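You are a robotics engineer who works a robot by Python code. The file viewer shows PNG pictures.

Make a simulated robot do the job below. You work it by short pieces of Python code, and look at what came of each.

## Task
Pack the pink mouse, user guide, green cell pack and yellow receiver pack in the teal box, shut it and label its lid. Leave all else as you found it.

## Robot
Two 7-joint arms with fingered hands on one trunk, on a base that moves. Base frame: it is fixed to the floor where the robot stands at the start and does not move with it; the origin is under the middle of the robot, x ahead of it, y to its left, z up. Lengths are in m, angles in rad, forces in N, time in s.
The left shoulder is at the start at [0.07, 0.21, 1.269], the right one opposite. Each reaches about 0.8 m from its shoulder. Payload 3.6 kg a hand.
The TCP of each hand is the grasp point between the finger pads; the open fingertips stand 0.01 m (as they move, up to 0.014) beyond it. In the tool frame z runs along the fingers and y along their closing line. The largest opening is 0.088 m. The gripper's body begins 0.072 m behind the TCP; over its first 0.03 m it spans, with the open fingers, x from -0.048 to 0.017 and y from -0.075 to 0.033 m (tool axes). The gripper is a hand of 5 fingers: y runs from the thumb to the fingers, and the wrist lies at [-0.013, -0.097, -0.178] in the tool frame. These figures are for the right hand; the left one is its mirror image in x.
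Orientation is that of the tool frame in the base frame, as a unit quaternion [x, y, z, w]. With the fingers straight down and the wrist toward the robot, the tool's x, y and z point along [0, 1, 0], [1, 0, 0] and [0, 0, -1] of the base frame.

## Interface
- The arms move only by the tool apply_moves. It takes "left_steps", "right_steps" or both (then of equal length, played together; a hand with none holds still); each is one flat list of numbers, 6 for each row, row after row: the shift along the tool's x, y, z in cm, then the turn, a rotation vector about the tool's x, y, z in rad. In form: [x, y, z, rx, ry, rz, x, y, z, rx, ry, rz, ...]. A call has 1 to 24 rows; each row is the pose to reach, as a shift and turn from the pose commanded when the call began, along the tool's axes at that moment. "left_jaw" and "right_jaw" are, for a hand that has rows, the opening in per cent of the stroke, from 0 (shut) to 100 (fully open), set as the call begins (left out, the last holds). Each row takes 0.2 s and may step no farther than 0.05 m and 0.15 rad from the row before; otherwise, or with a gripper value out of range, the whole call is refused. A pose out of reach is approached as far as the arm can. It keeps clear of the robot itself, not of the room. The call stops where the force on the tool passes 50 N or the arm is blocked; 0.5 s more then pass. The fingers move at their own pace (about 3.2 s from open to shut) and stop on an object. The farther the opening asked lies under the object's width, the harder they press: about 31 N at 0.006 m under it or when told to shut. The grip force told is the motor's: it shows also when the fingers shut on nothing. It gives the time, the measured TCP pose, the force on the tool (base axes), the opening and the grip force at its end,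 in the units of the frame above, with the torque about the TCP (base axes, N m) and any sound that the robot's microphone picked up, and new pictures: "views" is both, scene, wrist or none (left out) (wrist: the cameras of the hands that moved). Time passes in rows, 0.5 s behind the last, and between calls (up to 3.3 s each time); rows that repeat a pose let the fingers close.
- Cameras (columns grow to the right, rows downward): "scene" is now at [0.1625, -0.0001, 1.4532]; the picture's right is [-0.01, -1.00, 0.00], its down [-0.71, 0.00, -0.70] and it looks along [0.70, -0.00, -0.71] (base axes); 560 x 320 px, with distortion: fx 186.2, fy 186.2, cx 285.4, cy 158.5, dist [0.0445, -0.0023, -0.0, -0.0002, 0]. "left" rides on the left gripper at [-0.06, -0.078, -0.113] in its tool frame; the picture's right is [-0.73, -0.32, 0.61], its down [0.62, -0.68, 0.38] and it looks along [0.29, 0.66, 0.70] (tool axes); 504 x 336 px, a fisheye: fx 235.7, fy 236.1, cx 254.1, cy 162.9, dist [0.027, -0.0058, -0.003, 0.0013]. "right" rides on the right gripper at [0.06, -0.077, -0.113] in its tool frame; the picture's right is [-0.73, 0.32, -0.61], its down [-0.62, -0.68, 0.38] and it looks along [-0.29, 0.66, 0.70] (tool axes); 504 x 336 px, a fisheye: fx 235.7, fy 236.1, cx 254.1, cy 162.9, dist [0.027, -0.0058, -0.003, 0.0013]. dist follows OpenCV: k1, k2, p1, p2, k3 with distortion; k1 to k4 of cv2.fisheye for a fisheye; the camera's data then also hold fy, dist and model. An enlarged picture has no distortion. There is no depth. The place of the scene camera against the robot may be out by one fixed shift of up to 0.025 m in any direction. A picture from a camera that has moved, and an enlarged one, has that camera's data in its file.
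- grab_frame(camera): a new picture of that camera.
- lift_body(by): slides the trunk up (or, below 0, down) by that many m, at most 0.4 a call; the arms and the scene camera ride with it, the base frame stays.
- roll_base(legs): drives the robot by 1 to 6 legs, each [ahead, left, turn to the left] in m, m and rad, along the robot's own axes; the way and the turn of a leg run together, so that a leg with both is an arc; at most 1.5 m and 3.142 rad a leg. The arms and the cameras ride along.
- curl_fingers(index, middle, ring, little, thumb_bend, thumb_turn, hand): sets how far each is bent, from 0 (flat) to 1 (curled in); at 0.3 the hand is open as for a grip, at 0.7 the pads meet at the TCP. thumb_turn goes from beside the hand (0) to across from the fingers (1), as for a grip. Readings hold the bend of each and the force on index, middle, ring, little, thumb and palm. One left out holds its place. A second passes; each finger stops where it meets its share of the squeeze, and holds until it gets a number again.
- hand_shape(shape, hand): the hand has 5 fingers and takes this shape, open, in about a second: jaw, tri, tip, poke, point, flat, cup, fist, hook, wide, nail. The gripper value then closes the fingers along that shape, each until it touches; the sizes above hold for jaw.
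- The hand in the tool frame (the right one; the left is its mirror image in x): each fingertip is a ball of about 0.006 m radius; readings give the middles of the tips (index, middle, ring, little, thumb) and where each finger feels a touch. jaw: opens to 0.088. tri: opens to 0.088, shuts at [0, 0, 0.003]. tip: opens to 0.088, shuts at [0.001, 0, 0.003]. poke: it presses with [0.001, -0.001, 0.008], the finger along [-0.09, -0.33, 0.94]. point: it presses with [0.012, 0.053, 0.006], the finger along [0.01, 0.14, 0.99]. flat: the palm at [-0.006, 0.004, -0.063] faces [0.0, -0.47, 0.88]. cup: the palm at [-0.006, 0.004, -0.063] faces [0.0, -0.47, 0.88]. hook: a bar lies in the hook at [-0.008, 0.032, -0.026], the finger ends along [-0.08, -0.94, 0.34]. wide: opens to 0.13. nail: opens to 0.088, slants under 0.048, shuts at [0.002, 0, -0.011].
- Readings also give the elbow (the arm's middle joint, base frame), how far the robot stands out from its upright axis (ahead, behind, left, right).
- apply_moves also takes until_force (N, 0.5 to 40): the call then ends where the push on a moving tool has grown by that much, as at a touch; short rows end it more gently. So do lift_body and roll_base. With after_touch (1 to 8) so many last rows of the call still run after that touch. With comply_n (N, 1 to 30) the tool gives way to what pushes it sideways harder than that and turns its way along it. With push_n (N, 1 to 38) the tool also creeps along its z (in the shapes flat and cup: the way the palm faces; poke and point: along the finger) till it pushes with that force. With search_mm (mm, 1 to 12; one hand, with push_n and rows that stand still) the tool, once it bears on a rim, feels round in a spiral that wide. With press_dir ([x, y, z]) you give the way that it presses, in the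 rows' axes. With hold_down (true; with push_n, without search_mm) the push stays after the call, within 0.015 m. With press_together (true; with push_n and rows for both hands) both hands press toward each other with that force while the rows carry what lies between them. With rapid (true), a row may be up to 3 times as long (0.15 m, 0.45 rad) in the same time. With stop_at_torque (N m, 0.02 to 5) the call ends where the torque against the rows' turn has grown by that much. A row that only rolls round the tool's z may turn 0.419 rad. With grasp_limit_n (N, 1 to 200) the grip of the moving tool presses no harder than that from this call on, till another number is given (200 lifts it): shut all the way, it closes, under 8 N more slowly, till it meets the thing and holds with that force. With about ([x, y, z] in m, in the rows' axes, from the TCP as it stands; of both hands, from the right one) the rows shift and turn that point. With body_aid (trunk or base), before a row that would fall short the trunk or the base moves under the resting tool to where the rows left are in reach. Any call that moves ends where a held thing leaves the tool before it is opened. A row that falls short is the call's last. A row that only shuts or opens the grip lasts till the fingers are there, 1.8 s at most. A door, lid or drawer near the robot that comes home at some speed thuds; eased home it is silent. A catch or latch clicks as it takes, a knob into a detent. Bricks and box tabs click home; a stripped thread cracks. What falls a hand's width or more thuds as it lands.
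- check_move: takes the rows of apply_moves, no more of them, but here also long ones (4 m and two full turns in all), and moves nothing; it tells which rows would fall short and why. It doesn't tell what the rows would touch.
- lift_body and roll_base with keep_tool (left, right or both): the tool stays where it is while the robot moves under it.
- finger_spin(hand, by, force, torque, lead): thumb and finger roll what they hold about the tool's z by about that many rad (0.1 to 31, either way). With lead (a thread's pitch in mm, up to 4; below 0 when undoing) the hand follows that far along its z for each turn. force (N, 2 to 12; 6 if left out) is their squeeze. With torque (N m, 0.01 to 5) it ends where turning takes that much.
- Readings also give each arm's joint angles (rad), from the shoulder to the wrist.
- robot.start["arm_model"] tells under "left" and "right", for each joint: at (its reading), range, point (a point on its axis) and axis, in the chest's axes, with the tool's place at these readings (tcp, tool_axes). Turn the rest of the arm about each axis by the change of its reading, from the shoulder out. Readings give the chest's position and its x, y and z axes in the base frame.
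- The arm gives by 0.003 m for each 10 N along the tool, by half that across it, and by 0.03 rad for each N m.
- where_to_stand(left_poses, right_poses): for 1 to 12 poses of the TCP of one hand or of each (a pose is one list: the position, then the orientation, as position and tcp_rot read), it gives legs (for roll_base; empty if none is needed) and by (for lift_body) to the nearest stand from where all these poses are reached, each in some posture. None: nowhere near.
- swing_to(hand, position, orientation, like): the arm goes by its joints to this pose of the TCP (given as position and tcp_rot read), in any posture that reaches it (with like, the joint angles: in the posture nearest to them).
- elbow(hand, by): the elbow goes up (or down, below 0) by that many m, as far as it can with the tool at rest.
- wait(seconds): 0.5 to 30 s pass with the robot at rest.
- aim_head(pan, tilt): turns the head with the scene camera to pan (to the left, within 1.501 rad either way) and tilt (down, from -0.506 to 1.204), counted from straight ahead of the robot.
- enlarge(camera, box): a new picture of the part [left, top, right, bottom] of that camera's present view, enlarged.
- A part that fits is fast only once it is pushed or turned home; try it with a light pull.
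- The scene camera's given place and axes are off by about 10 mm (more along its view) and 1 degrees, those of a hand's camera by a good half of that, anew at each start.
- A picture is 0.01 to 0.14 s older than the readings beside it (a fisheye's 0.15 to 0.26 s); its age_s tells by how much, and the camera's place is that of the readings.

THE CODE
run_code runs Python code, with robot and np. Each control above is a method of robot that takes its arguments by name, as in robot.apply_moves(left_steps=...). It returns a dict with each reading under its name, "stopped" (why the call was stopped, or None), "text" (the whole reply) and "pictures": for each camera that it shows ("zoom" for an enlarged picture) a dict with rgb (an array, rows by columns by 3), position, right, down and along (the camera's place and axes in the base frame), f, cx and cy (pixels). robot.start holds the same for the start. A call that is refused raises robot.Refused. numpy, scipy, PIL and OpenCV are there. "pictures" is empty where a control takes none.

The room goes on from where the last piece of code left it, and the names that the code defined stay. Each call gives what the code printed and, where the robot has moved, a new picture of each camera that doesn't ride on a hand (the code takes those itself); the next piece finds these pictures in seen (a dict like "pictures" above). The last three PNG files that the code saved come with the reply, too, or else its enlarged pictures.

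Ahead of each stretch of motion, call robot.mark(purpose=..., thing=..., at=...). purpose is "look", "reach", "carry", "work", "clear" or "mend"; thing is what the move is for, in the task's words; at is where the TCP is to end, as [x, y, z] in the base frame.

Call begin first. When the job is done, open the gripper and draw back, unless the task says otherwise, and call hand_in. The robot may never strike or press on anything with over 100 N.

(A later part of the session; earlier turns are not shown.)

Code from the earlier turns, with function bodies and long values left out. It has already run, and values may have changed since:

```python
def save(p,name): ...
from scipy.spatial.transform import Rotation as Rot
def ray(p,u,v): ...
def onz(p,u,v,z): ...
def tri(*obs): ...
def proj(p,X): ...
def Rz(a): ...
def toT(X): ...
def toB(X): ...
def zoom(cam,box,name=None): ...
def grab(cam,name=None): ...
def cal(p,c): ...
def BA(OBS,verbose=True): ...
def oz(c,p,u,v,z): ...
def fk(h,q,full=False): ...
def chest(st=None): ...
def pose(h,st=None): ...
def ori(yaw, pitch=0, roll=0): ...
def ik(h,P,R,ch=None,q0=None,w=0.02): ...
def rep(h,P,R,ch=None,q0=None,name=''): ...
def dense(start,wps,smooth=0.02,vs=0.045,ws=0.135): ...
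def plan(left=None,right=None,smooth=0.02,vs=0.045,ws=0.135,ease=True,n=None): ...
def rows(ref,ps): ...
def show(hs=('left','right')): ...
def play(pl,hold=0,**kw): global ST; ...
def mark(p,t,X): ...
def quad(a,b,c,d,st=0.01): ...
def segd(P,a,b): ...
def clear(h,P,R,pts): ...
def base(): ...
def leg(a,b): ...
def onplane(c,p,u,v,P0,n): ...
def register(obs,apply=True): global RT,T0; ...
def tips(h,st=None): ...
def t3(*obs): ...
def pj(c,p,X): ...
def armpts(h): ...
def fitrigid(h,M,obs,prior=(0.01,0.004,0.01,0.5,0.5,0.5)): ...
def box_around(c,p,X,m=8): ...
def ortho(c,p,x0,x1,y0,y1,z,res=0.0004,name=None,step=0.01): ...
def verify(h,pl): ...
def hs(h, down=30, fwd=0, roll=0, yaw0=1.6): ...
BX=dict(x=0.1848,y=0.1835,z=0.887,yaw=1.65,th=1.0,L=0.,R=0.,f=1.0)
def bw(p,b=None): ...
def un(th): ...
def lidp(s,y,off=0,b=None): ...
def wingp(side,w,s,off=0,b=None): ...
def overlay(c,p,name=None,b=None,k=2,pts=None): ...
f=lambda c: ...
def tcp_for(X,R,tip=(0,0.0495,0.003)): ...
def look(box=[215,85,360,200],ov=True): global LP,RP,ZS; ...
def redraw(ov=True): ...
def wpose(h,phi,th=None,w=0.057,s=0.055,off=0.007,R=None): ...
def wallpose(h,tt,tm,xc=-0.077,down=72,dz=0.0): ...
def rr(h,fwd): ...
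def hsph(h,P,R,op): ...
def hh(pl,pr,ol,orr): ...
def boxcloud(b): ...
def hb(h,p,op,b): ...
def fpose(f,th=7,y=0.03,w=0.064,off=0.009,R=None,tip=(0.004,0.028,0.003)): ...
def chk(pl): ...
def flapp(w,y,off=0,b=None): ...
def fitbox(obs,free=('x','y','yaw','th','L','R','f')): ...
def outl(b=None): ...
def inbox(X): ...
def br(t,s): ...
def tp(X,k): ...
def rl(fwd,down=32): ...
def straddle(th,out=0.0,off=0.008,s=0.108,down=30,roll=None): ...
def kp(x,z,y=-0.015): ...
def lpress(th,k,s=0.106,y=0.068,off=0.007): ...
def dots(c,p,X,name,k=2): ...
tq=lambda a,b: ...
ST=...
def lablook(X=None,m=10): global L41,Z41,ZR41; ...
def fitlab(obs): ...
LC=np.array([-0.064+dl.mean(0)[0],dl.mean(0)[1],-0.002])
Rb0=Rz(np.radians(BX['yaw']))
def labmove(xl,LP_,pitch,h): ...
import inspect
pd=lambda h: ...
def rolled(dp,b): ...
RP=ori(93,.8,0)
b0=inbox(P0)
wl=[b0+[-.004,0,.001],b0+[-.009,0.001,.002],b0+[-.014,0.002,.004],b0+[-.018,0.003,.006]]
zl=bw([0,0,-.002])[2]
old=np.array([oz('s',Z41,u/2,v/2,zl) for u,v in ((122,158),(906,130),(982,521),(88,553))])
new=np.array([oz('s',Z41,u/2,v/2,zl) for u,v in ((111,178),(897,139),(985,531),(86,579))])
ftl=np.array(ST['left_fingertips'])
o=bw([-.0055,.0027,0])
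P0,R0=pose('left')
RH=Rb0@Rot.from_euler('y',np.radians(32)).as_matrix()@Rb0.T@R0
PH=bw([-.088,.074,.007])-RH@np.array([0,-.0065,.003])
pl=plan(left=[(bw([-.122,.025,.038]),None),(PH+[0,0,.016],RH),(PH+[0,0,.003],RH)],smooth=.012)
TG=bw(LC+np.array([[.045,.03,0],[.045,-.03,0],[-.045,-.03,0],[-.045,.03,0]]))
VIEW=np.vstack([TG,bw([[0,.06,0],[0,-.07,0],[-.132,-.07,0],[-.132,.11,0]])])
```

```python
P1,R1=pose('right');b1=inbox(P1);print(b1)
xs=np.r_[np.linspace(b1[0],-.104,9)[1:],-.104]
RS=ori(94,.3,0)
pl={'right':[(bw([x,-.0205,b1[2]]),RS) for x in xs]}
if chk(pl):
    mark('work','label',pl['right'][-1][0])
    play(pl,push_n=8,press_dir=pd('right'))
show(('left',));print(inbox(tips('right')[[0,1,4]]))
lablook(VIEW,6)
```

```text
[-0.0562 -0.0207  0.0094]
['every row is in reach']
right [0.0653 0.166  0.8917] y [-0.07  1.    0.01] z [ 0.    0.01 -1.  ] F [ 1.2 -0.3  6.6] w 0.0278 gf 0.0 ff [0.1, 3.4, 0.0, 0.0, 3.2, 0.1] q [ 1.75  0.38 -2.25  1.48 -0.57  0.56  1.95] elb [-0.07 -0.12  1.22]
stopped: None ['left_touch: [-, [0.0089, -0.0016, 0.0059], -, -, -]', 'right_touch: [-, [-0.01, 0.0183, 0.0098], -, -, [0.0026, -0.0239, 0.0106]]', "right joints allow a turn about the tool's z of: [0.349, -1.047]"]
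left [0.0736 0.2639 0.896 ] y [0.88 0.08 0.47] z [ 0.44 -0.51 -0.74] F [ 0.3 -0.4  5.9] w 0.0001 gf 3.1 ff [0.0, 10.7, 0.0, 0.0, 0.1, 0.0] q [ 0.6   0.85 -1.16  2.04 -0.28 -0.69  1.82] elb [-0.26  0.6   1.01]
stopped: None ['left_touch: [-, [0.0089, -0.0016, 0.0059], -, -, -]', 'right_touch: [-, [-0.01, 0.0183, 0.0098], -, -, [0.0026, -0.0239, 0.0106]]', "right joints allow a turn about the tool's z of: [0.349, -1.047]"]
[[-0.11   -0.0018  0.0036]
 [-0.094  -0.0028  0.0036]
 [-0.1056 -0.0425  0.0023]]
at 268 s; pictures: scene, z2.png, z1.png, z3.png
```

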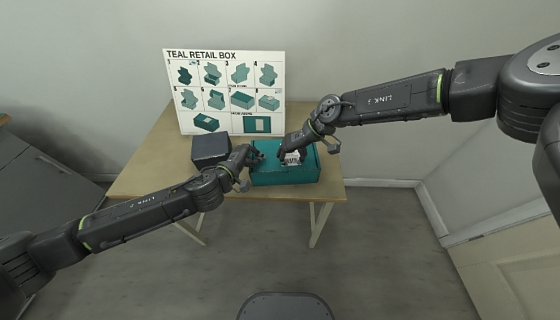

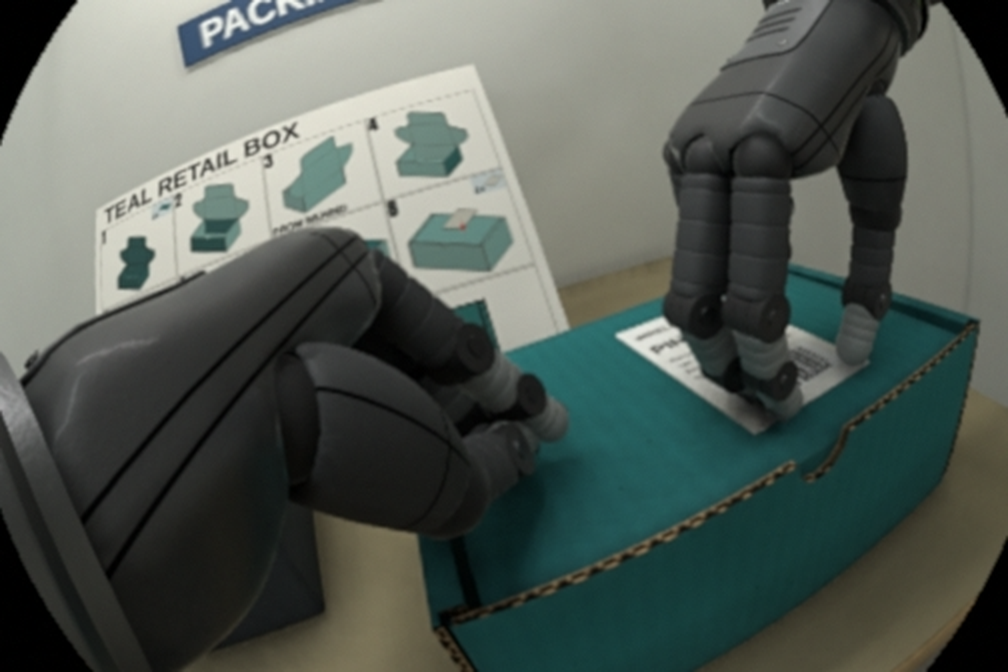

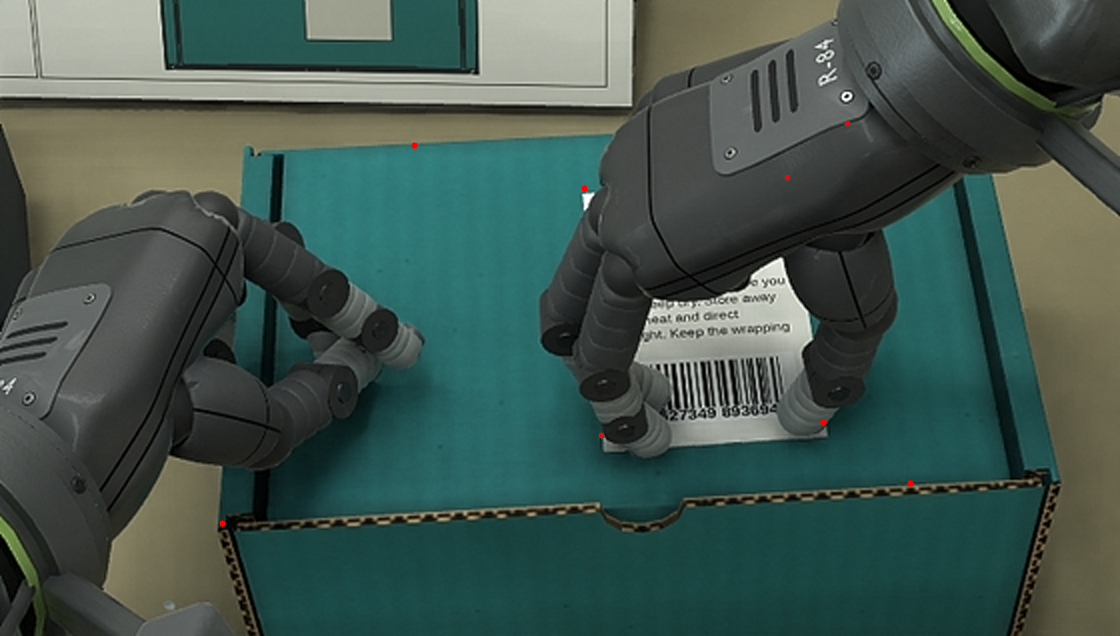

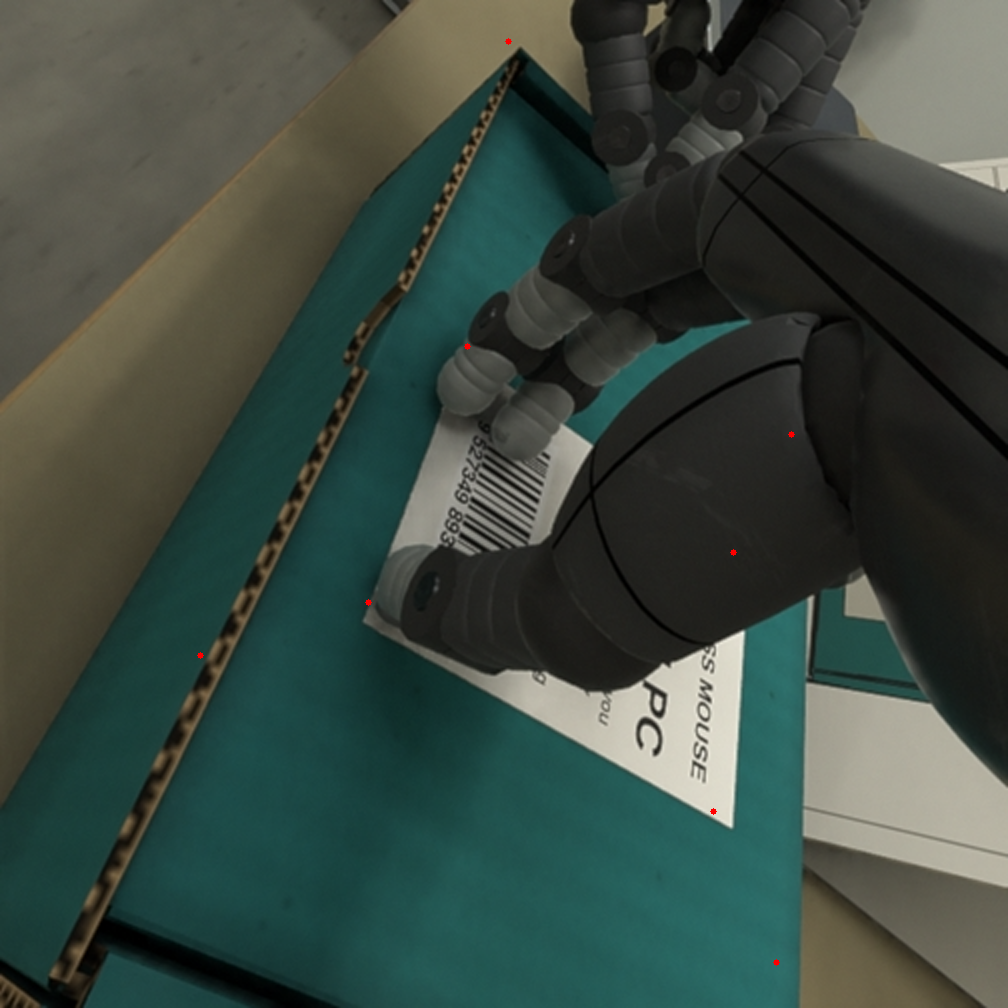

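```python
P1,R1=pose('right');b1=inbox(P1)
xs=np.r_[b1[0],b1[0]+.001,b1[0]+.003,np.linspace(b1[0]+.008,-.031,11),-.031]
pl={'right':[(bw([x,-.0195,b1[2]+.002*(x-b1[0])/.07]),RS) for x in xs]}
if chk(pl):
    mark('work','label',pl['right'][-1][0])
    play(pl,push_n=8,press_dir=pd('right'),right_jaw=5)
show(('left',));print(inbox(tips('right')[[0,1,4]]))
lablook(VIEW,6)
```

```text
['every row is in reach']
right [0.0642 0.1686 0.8904] y [-0.07  1.    0.01] z [-0.  0. -1.] F [ 0.5 -0.   0.4] w 0.0056 gf 30.9 ff [0.0, 0.0, 0.0, 0.0, 0.0, 0.1] q [ 1.74  0.37 -2.25  1.48 -0.57  0.56  1.96] elb [-0.08 -0.12  1.22]
stopped: stopped in row 4 (right hand): the held thing left the tool; the commanded pose is now the measured one ['left_touch: [-, [0.0101, -0.0013, 0.0064], -, -, -]', "right joints allow a turn about the tool's z of: [0.349, -1.047]", 'stopped in row 4 (right hand): the held thing left the tool; the commanded pose is now the measured one']
left [0.0732 0.2638 0.8964] y [0.88 0.08 0.47] z [ 0.44 -0.51 -0.74] F [-0.1 -1.5  6. ] w 0.0001 gf 2.7 ff [0.1, 10.8, 0.0, 0.0, 0.0, 0.1] q [ 0.6   0.86 -1.16  2.04 -0.28 -0.69  1.82] elb [-0.26  0.6   1.01]
stopped: stopped in row 4 (right hand): the held thing left the tool; the commanded pose is now the measured one ['left_touch: [-, [0.0101, -0.0013, 0.0064], -, -, -]', "right joints allow a turn about the tool's z of: [0.349, -1.047]", 'stopped in row 4 (right hand): the held thing left the tool; the commanded pose is now the measured one']
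[[-0.1084 -0.0145  0.0032]
 [-0.0968 -0.0244  0.0107]
 [-0.1027 -0.012   0.01  ]]
at 269 s; pictures: scene, z2.png, z1.png, z3.png
```

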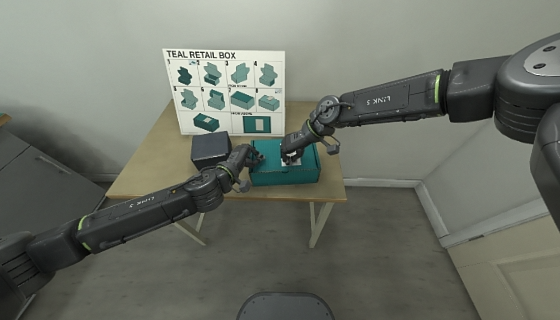

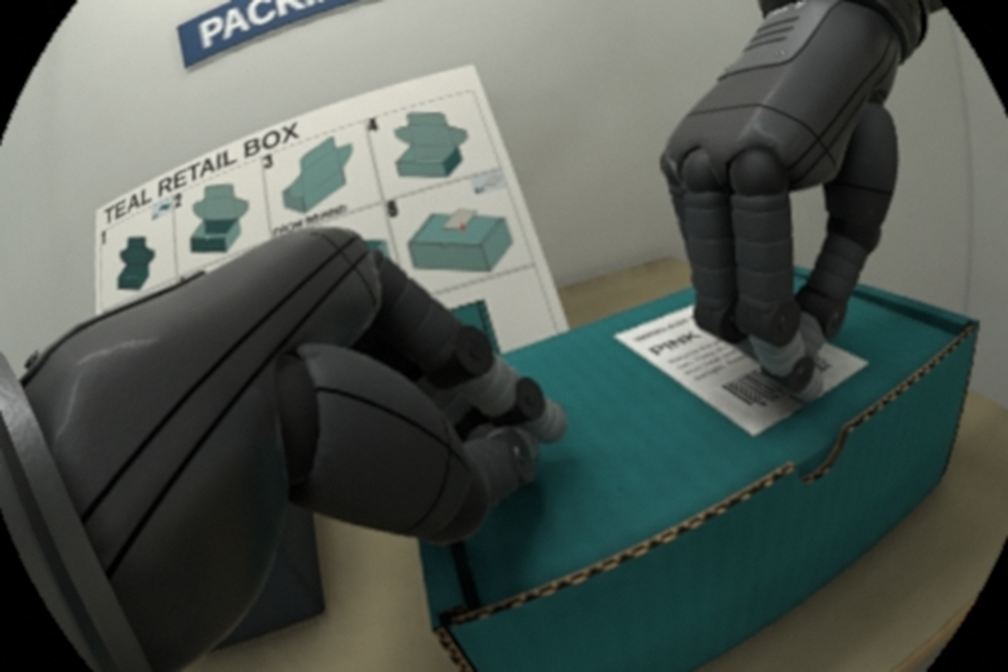

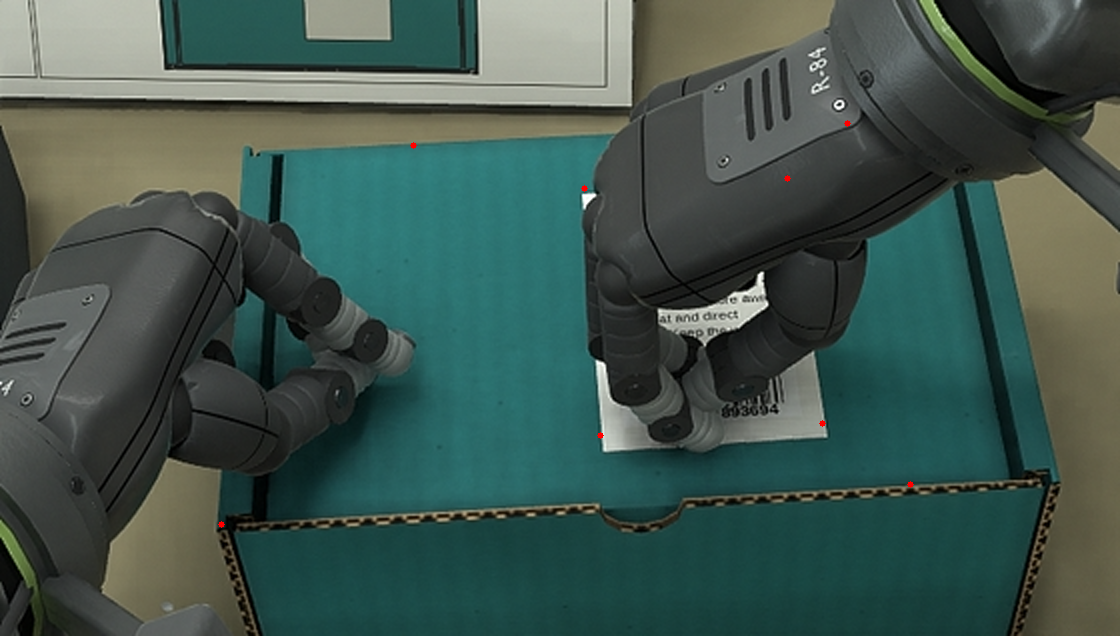

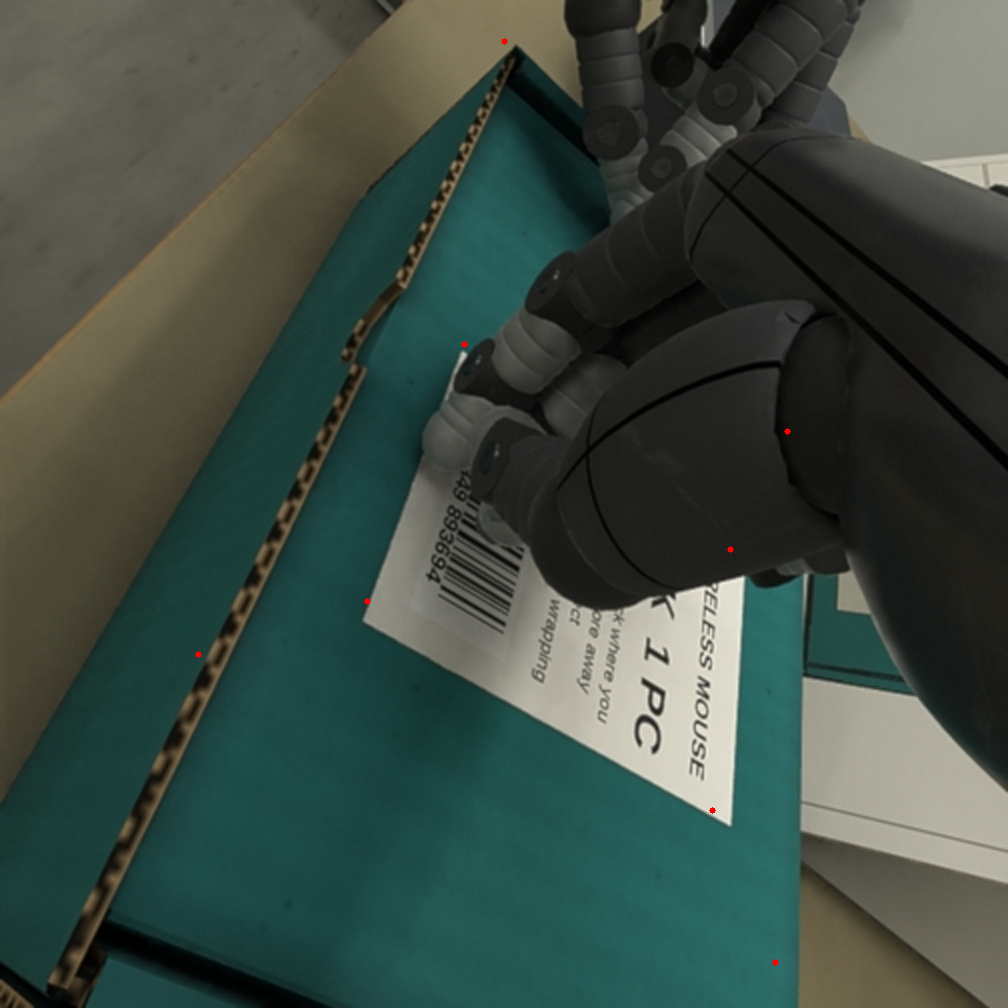

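```python
P1,R1=pose('right');b1=inbox(P1)
xs=np.r_[b1[0],b1[0],b1[0]+.001,b1[0]+.003,np.linspace(b1[0]+.008,-.031,11),-.031]
pl={'right':[(bw([x,-.0195,.007+.001*(x-b1[0])/.07]),RS) for x in xs]}
play(pl,push_n=8,press_dir=pd('right'),right_jaw=11)
show(('left',));print(inbox(tips('right')[[0,1,4]]))
lablook(VIEW,6)
```

```text
right [0.1349 0.1764 0.8954] y [-0.07  1.    0.01] z [-0.    0.01 -1.  ] F [-1.2 -0.4  8.2] w 0.0085 gf 0.0 ff [0.0, 3.5, 0.0, 0.0, 3.9, 0.0] q [ 1.61  0.23 -2.13  1.01 -0.51  0.83  1.82] elb [-0.07 -0.08  1.19]
stopped: None ['left_touch: [-, [0.0106, -0.0001, 0.0066], -, -, -]', 'right_touch: [-, [-0.0113, 0.0089, 0.0103], -, -, [0.0038, -0.0153, 0.0104]]', "right joints allow a turn about the tool's z of: [0.698, -0.349]"]
left [0.0719 0.263  0.8965] y [0.88 0.08 0.47] z [ 0.44 -0.51 -0.74] F [-1.2 -1.2  6.2] w 0.0001 gf 3.3 ff [0.0, 9.8, 0.0, 0.1, 0.1, 0.0] q [ 0.6   0.86 -1.16  2.04 -0.28 -0.69  1.82] elb [-0.26  0.6   1.01]
stopped: None ['left_touch: [-, [0.0106, -0.0001, 0.0066], -, -, -]', 'right_touch: [-, [-0.0113, 0.0089, 0.0103], -, -, [0.0038, -0.0153, 0.0104]]', "right joints allow a turn about the tool's z of: [0.698, -0.349]"]
[[-0.0395 -0.0084  0.0071]
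 [-0.025  -0.0088  0.007 ]
 [-0.0338 -0.0328  0.0066]]
at 273 s; pictures: scene, z2.png, z1.png, z3.png
```

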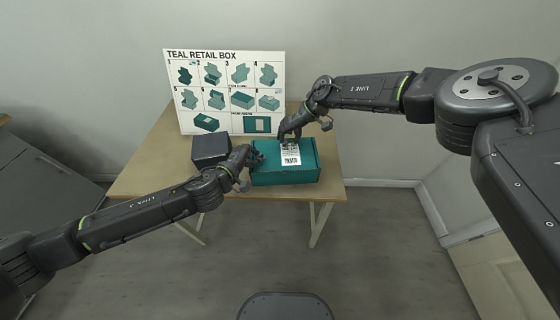

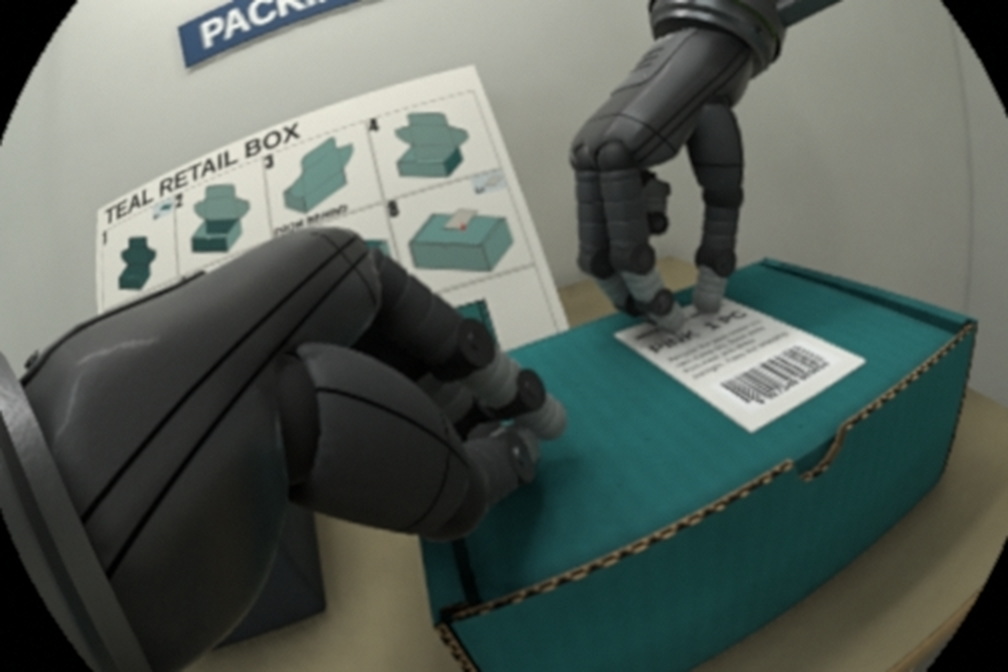

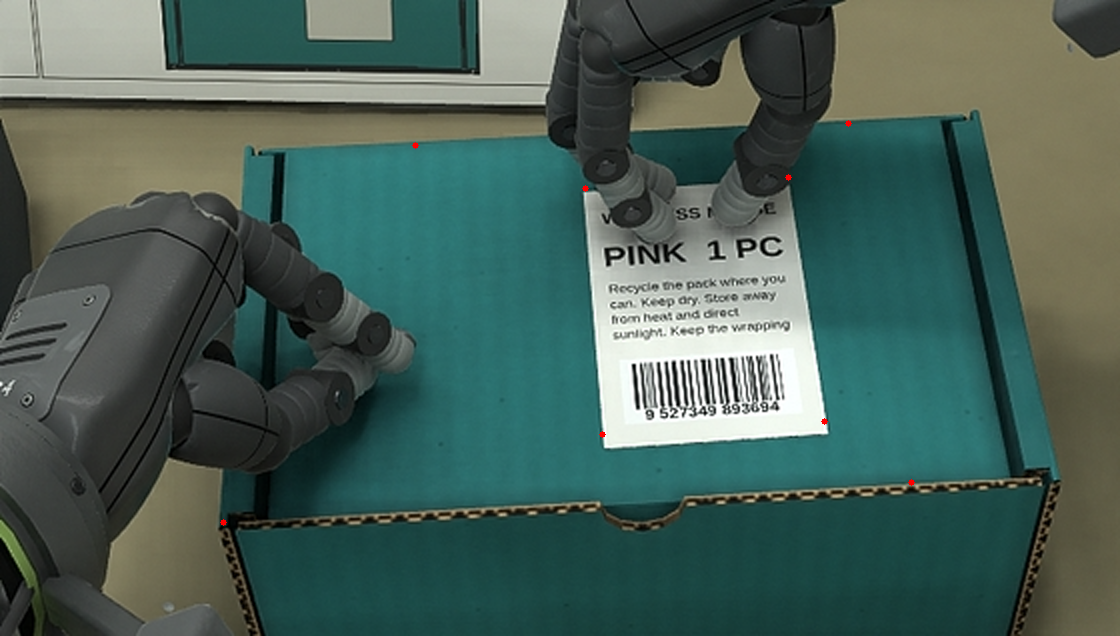

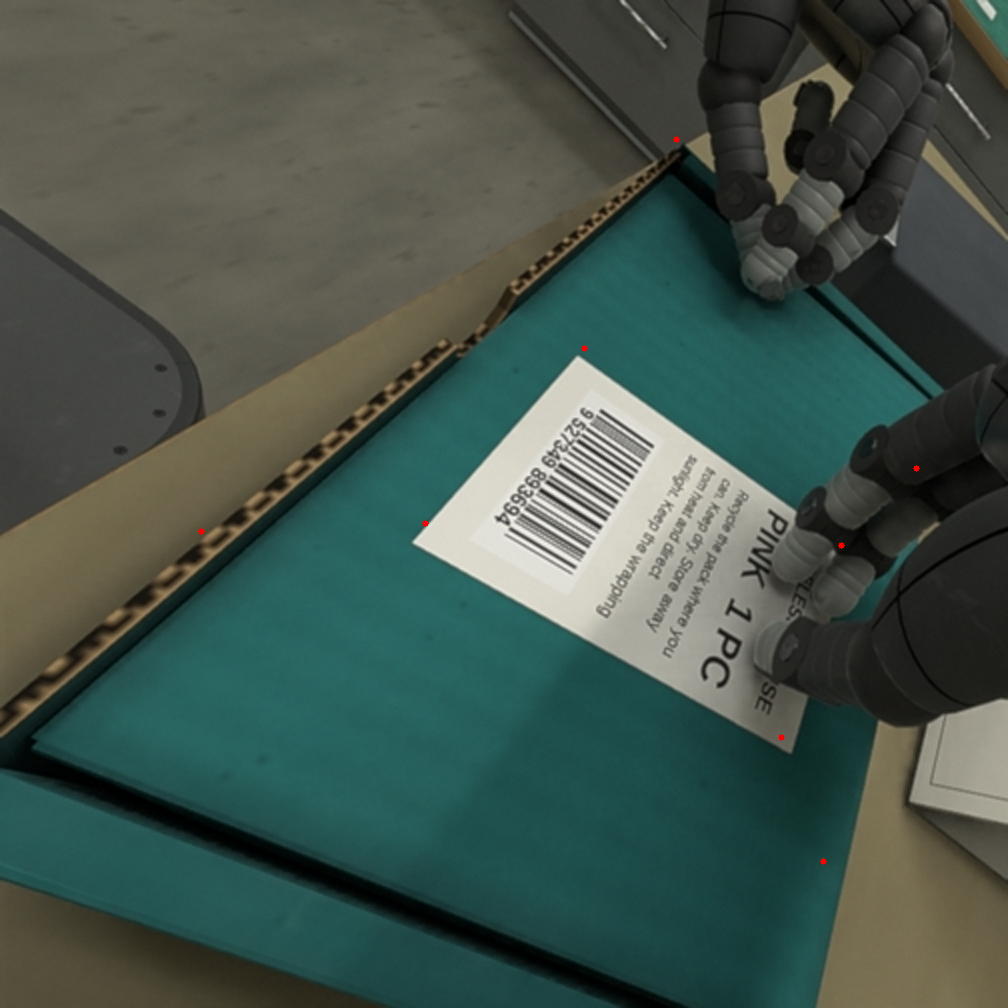

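```python
P0,R0=pose('left');P1,R1=pose('right')
RE=ori(50,25,0)
pl=plan(left=[(P0+[0,0,.035],R0),(bw([-.19,.10,.10]),R0)],right=[(P1+[0,0,.04],R1),(bw([-.17,-.15,.12]),RE)],smooth=.02)
print(len(pl['left']),[hh(a,b,.088,.088)[0] for a,b in zip(pl['left'],pl['right'])],[round(inbox(a[0])[2],3) for a in pl['left']])
if chk(pl):
    mark('clear','teal box',pl['right'][-1][0])
    play(pl,left_jaw=100,right_jaw=100)
VB=bw([[0,.115,0],[0,-.115,0],[-.135,-.115,0],[-.135,.115,0],[-.135,-.115,-.085],[-.135,.115,-.085]])
S=grab('scene');zoom('scene',box_around('s',S,VB,8),'z1.png');grab('left','z2.png');grab('right','z3.png')
```

```text
9 [0.026, 0.034, 0.054, 0.077, 0.101, 0.126, 0.152, 0.179, 0.191] [np.float64(0.021), np.float64(0.038), np.float64(0.051), np.float64(0.061), np.float64(0.07), np.float64(0.079), np.float64(0.087), np.float64(0.096), np.float64(0.1)]
['left hand would fall short: row 8, 9 (row 8: joint 4 at its end (1 is at the shoulder); short by 0.007 m and 0.0 rad; the last pose is in reach with the trunk moved by 0.05 m; with body_aid the robot looks for a place from which the rows are in reach)']
at 273 s; pictures: scene, z1.png, z2.png, z3.png
```

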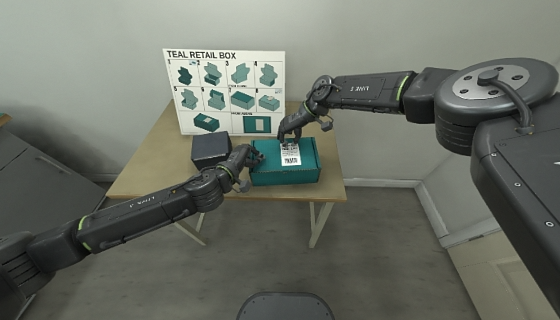

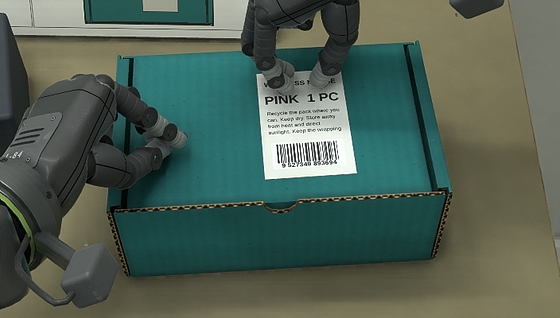

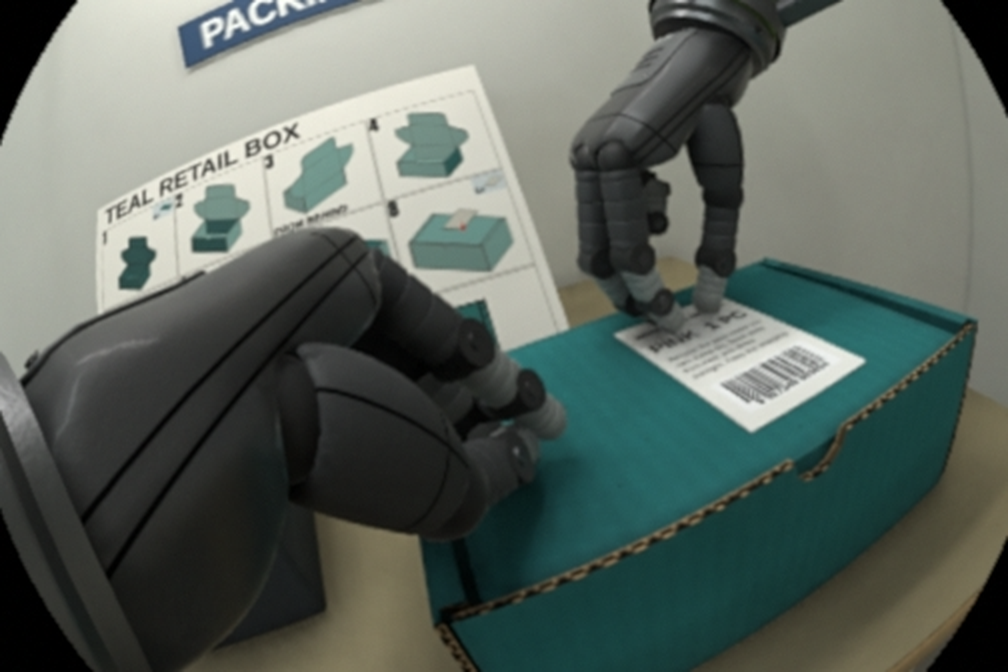

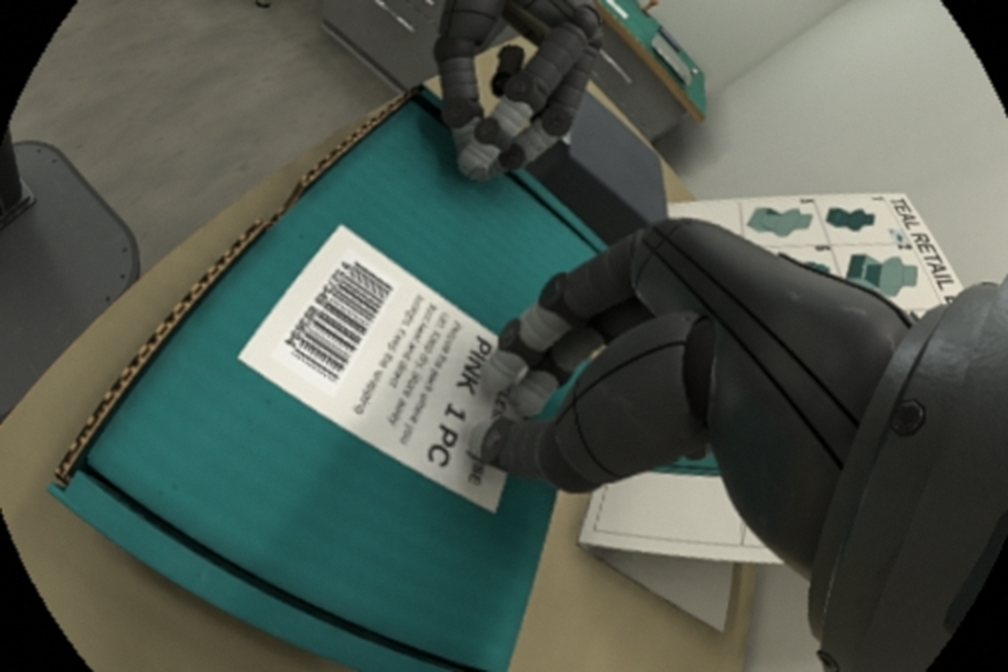

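```python
for bl in ([-.16,.16,.10],[-.15,.13,.09],[-.14,.11,.09]):
    pl=plan(left=[(P0+[0,0,.035],R0),(bw(bl),R0)],right=[(P1+[0,0,.04],R1),(bw([-.17,-.15,.12]),RE)],smooth=.02,n=11)
    if chk(pl):
        mark('clear','teal box',pl['right'][-1][0])
        play(pl,left_jaw=100,right_jaw=100);break
S=grab('scene');ZF=zoom('scene',box_around('s',S,VB,8));dots('s',ZF,TG,'z1.png');grab('left','z2.png');zoom('scene',[155,42,295,140],'z3.png')
```

```text
['every row is in reach']
left [-0.0133  0.3389  0.9838] y [0.88 0.08 0.46] z [ 0.44 -0.51 -0.74] F [-0.5 -0.2  0.5] w 0.0853 gf 0.0 ff [0.0, 0.0, 0.0, 0.1, 0.0, 0.1] q [ 0.52  1.35 -1.03  2.48 -0.19 -0.69  1.94] elb [-0.33  0.67  1.12]
right [0.0141 0.0284 1.0031] y [0.58 0.7  0.42] z [ 0.27  0.32 -0.91] F [0.6 0.3 0.6] w 0.0808 gf 0.1 ff [0.0, 0.1, 0.0, 0.0, 0.0, 0.0] q [ 2.21  1.17 -2.56  2.28  0.23 -0.15  1.33] elb [-0.24 -0.31  1.25]
stopped: None ["left joints allow a turn about the tool's z of: [5.061, -0.175]", "right joints allow a turn about the tool's z of: [2.094, 0.0]"]
at 276 s; pictures: scene, z1.png, z2.png, z3.png
```

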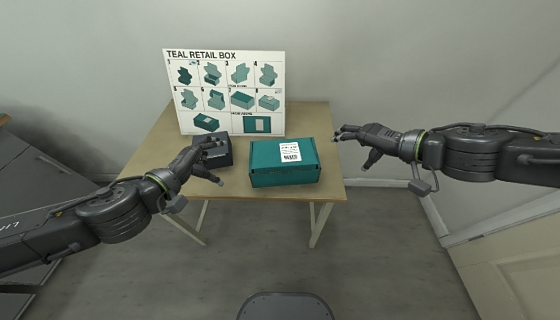

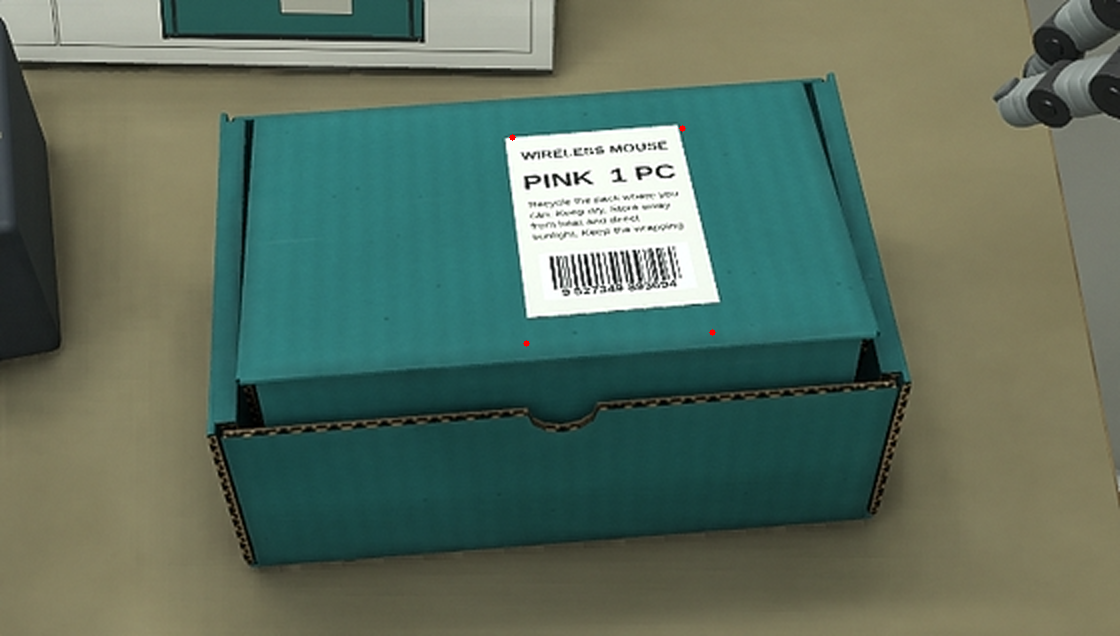

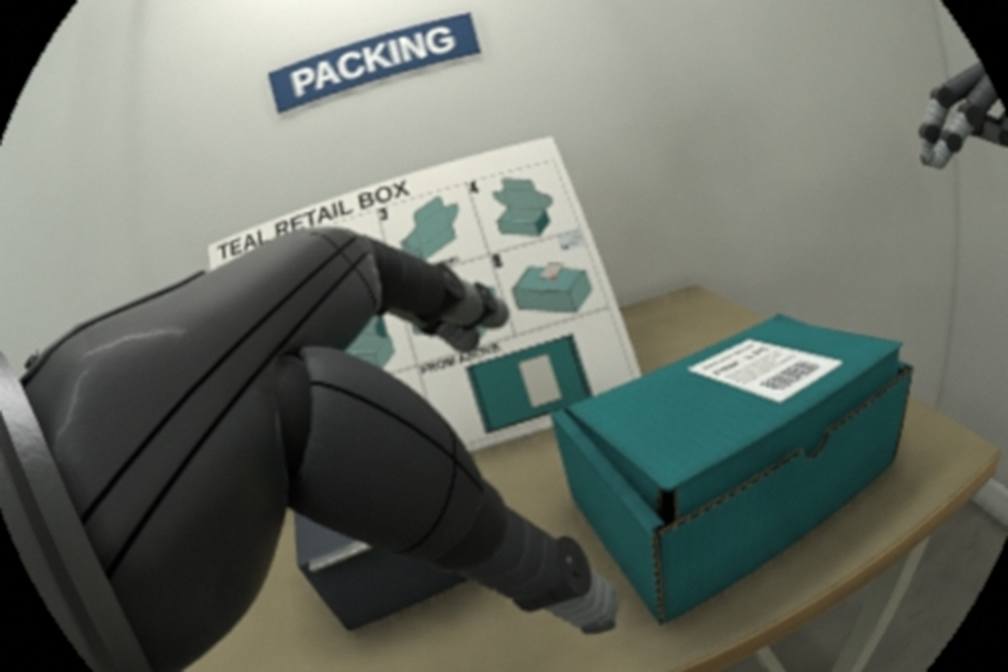

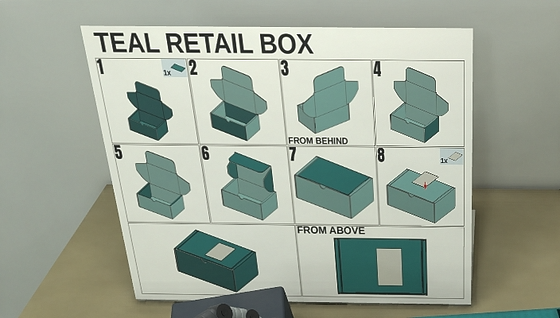

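```python
zr=bw([0,0,0])[2]
print('rim',[inbox(oz('s',ZF,u/2,v/2,zr)) for u,v in ((222,121),(835,80),(911,383),(208,435))])
for a in (6,8,10,12):
    r=np.radians(a);X=bw([[-.1285*np.cos(r),y,.1285*np.sin(r)-.001] for y in (.099,-.099)]);print(a,(pj('s',ZF,X)*2).round(0).tolist())
print(ST['text'][-400:])
zoom('left',[265,150,465,320],'z2.png');grab('right','z3.png')
```

```text
rim [array([-0.0057,  0.1126, -0.    ]), array([-0.0011, -0.107 , -0.    ]), array([-0.1344, -0.1097, -0.    ]), array([-0.1386,  0.1103, -0.    ])]
6 [[241.0, 381.0], [879.0, 345.0]]
8 [[239.0, 371.0], [881.0, 335.0]]
10 [[237.0, 361.0], [882.0, 325.0]]
12 [[235.0, 350.0], [884.0, 314.0]]
a turn about the tool's z of: [5.061, -0.175]
right joints allow a turn about the tool's z of: [2.094, 0.0]
trunk travel left (down, up): [-0.726, 0.214]
robot x, y, heading: [0.4122, 0.7202, -1.09]
stands out: [0.504, 0.267, 0.571, 0.563]
chest position: [0.4125, 0.7194, 1.1913]
chest axes: [[0.4613, -0.8872, -0.0012], [0.8872, 0.4613, 0.0002], [0.0004, -0.0012, 1.0]]
head pan, tilt: [0.0, 0.899]
at 278 s; pictures: z2.png, z3.png
```

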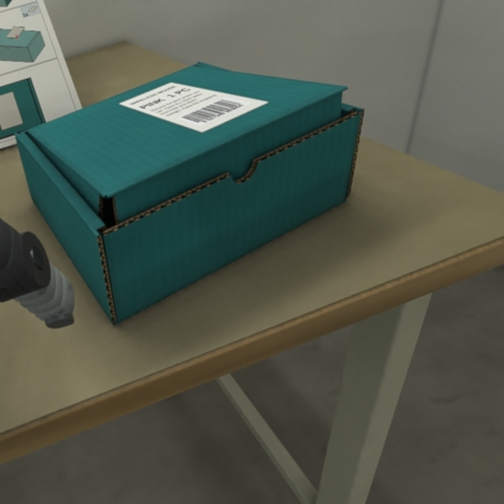

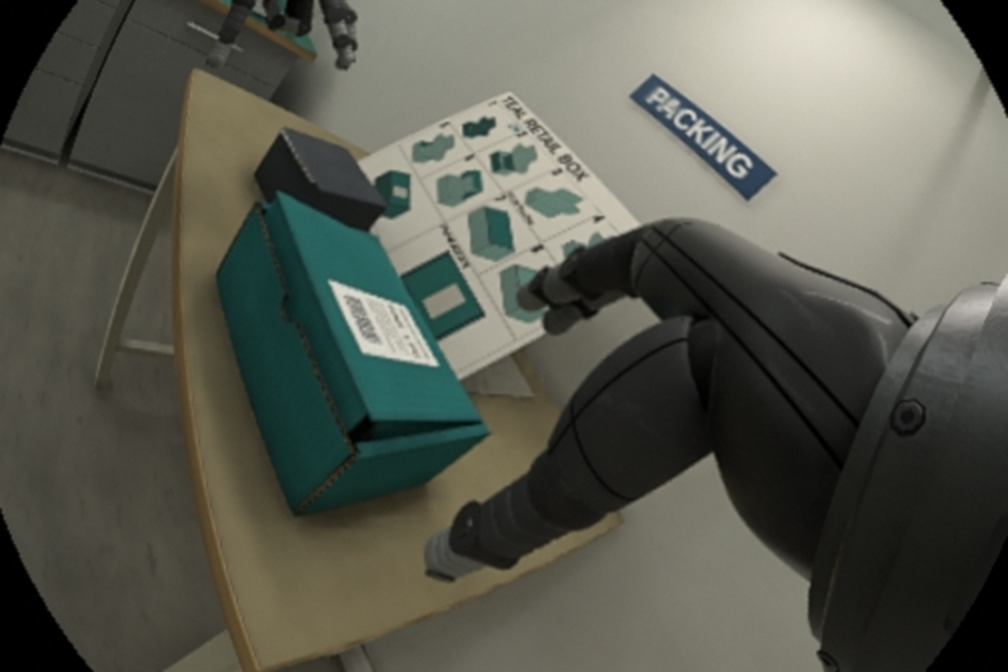

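```python
o=bw([-.004,.0023,0]);BX['x'],BX['y']=o[0],o[1];BX['yaw']+=1.25
TG=bw(LC+np.array([[.045,.03,0],[.045,-.03,0],[-.045,-.03,0],[-.045,.03,0]]))
VB=bw([[0,.115,0],[0,-.115,0],[-.135,-.115,0],[-.135,.115,0],[-.135,-.115,-.085],[-.135,.115,-.085]])
P0,R0=pose('left');th=np.array([0,-.05,.0006])
tp=lambda z:bw([-.110,.045,z])-R0@th
pl=plan(left=[(tp(.055),R0),(tp(.027),R0)])
if chk(plan(left=[(tp(.055),R0),(tp(0),R0)])):
    mark('mend','teal box lid',tp(.005))
    play(pl)
    play({'left':[(tp(z),R0) for z in (.022,.017,.012,.008,.005,.002,-.001)]},until_force=9)
print(inbox(tips('left')[[0,1,4]]))
S=grab('scene');ZF=zoom('scene',box_around('s',S,VB,8));dots('s',ZF,TG,'z1.png');grab('left','z2.png');Rr=grab('right');zoom('right',box_around('r',Rr,VB,8),'z3.png')
```

```text
['every row is in reach']
left [0.0889 0.234  0.9371] y [0.88 0.08 0.46] z [ 0.43 -0.51 -0.74] F [-0.6 -0.1  1.3] w 0.0853 gf 0.1 ff [0.1, 0.0, 0.0, 0.0, 1.1, 0.0] q [ 0.72  0.78 -1.17  2.06 -0.12 -0.8   1.71] elb [-0.22  0.58  1.02]
stopped: None ['left_touch: [-, -, -, -, [0.0046, -0.0575, 0.0041]]', "left joints allow a turn about the tool's z of: [5.585, -0.698]"]
left [0.0916 0.238  0.9116] y [0.88 0.08 0.46] z [ 0.43 -0.51 -0.74] F [ 0.9 -0.5  2.7] w 0.0853 gf 0.0 ff [0.0, 0.1, 0.0, 0.0, 2.5, 0.1] q [ 0.67  0.76 -1.16  2.   -0.18 -0.75  1.73] elb [-0.23  0.57  1.01]
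stopped: stopped in row 7 (left hand): the force on the tool changed by as much as was asked; the commanded pose now lies on the row's line, as far along as the tool got ['left_touch: [-, -, -, -, [0.0041, -0.0588, 0.0013]]', "left joints allow a turn about the tool's z of: [5.585, -0.698]", "stopped in row 7 (left hand): the force on the tool changed by as much as was asked; the commanded pose now lies on the row's line, as far along as the tool got"]
[[-0.0211  0.0354  0.0507]
 [-0.0153  0.048   0.0435]
 [-0.1096  0.0494  0.0033]]
at 285 s; pictures: scene, z1.png, z2.png, z3.png
```

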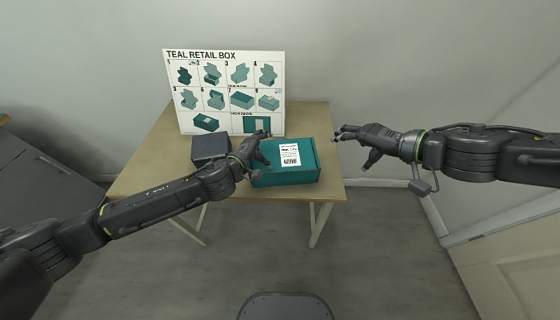

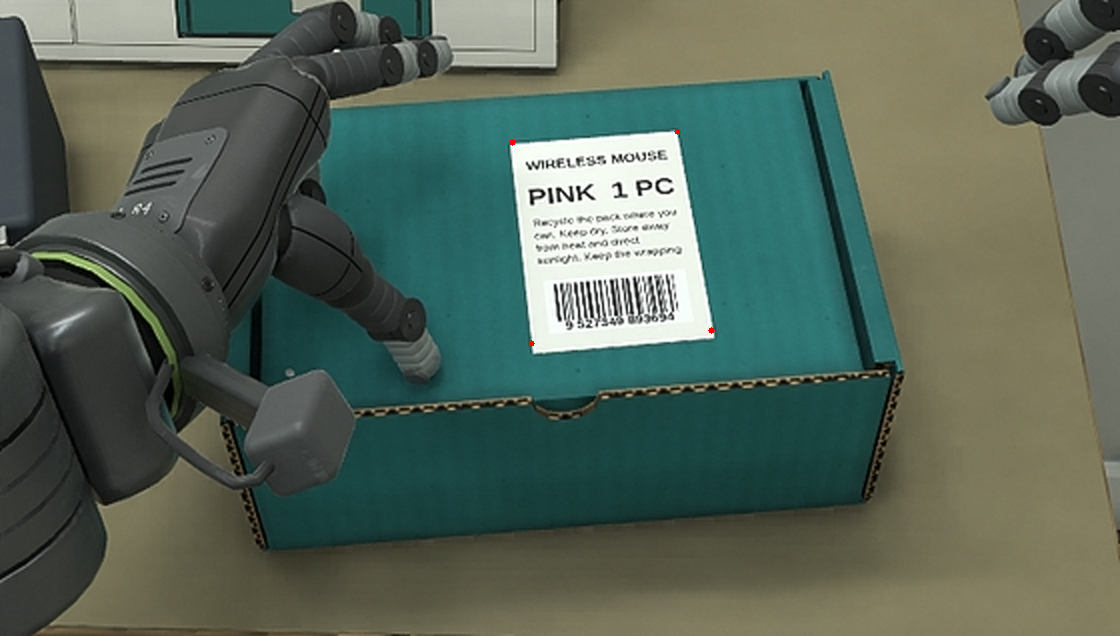

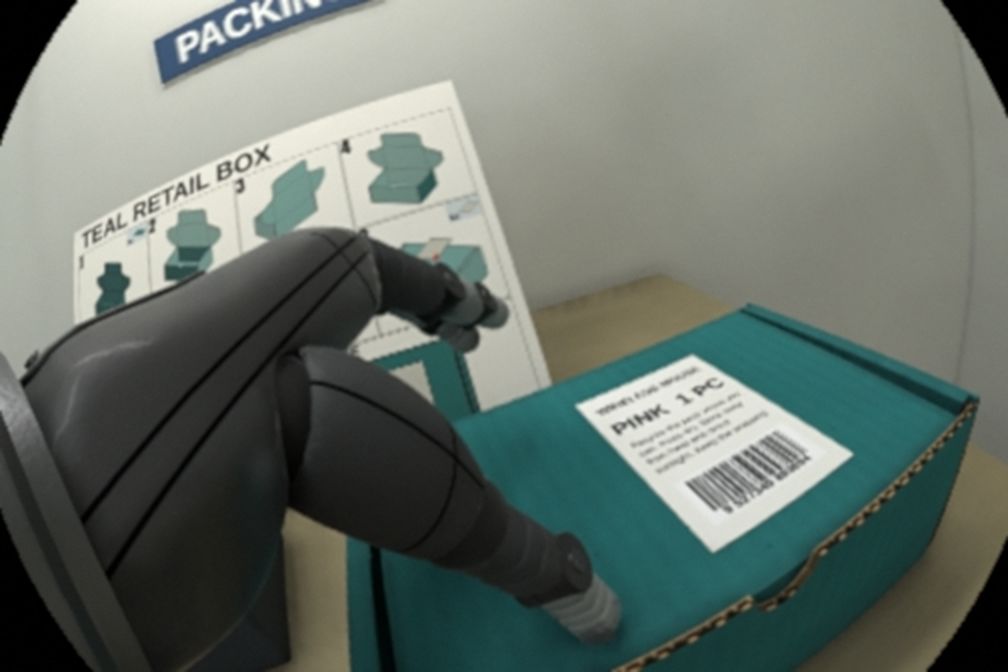

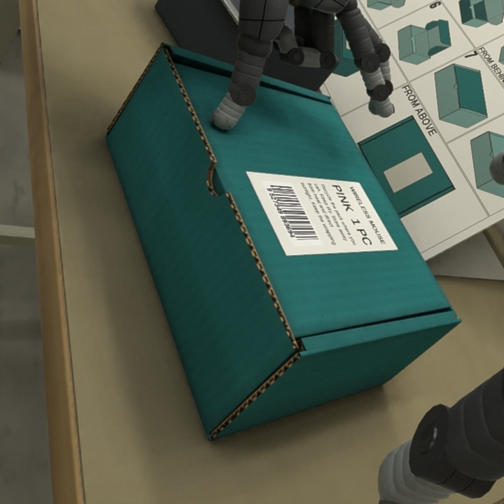

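```python
P0,R0=pose('left')
mark('clear','teal box lid',P0+[0,0,.04])
play({'left':[(P0+[0,0,z],R0) for z in (.001,.003,.007,.015,.028,.04)]})
def lidpic(n):
    S=grab('scene');Z=zoom('scene',box_around('s',S,VB,8));dots('s',Z,TG,n);return Z
Za=lidpic('z1.png');print(ST['time'])
ST=robot.wait(seconds=3);Zb=lidpic('z2.png');print(ST['time'])
Rr=grab('right');zoom('right',box_around('r',Rr,VB,8),'z3.png')
```

```text
left [0.09   0.2355 0.9505] y [0.88 0.08 0.47] z [ 0.44 -0.51 -0.74] F [1.4 0.3 0.2] w 0.0825 gf 0.0 ff [0.1, 0.0, 0.0, 0.0, 0.0, 0.0] q [ 0.73  0.78 -1.14  2.09 -0.08 -0.83  1.67] elb [-0.22  0.58  1.02]
stopped: None ["left joints allow a turn about the tool's z of: [5.585, -0.698]"]
287.6
291.1
at 292 s; pictures: scene, z1.png, z2.png, z3.png
```

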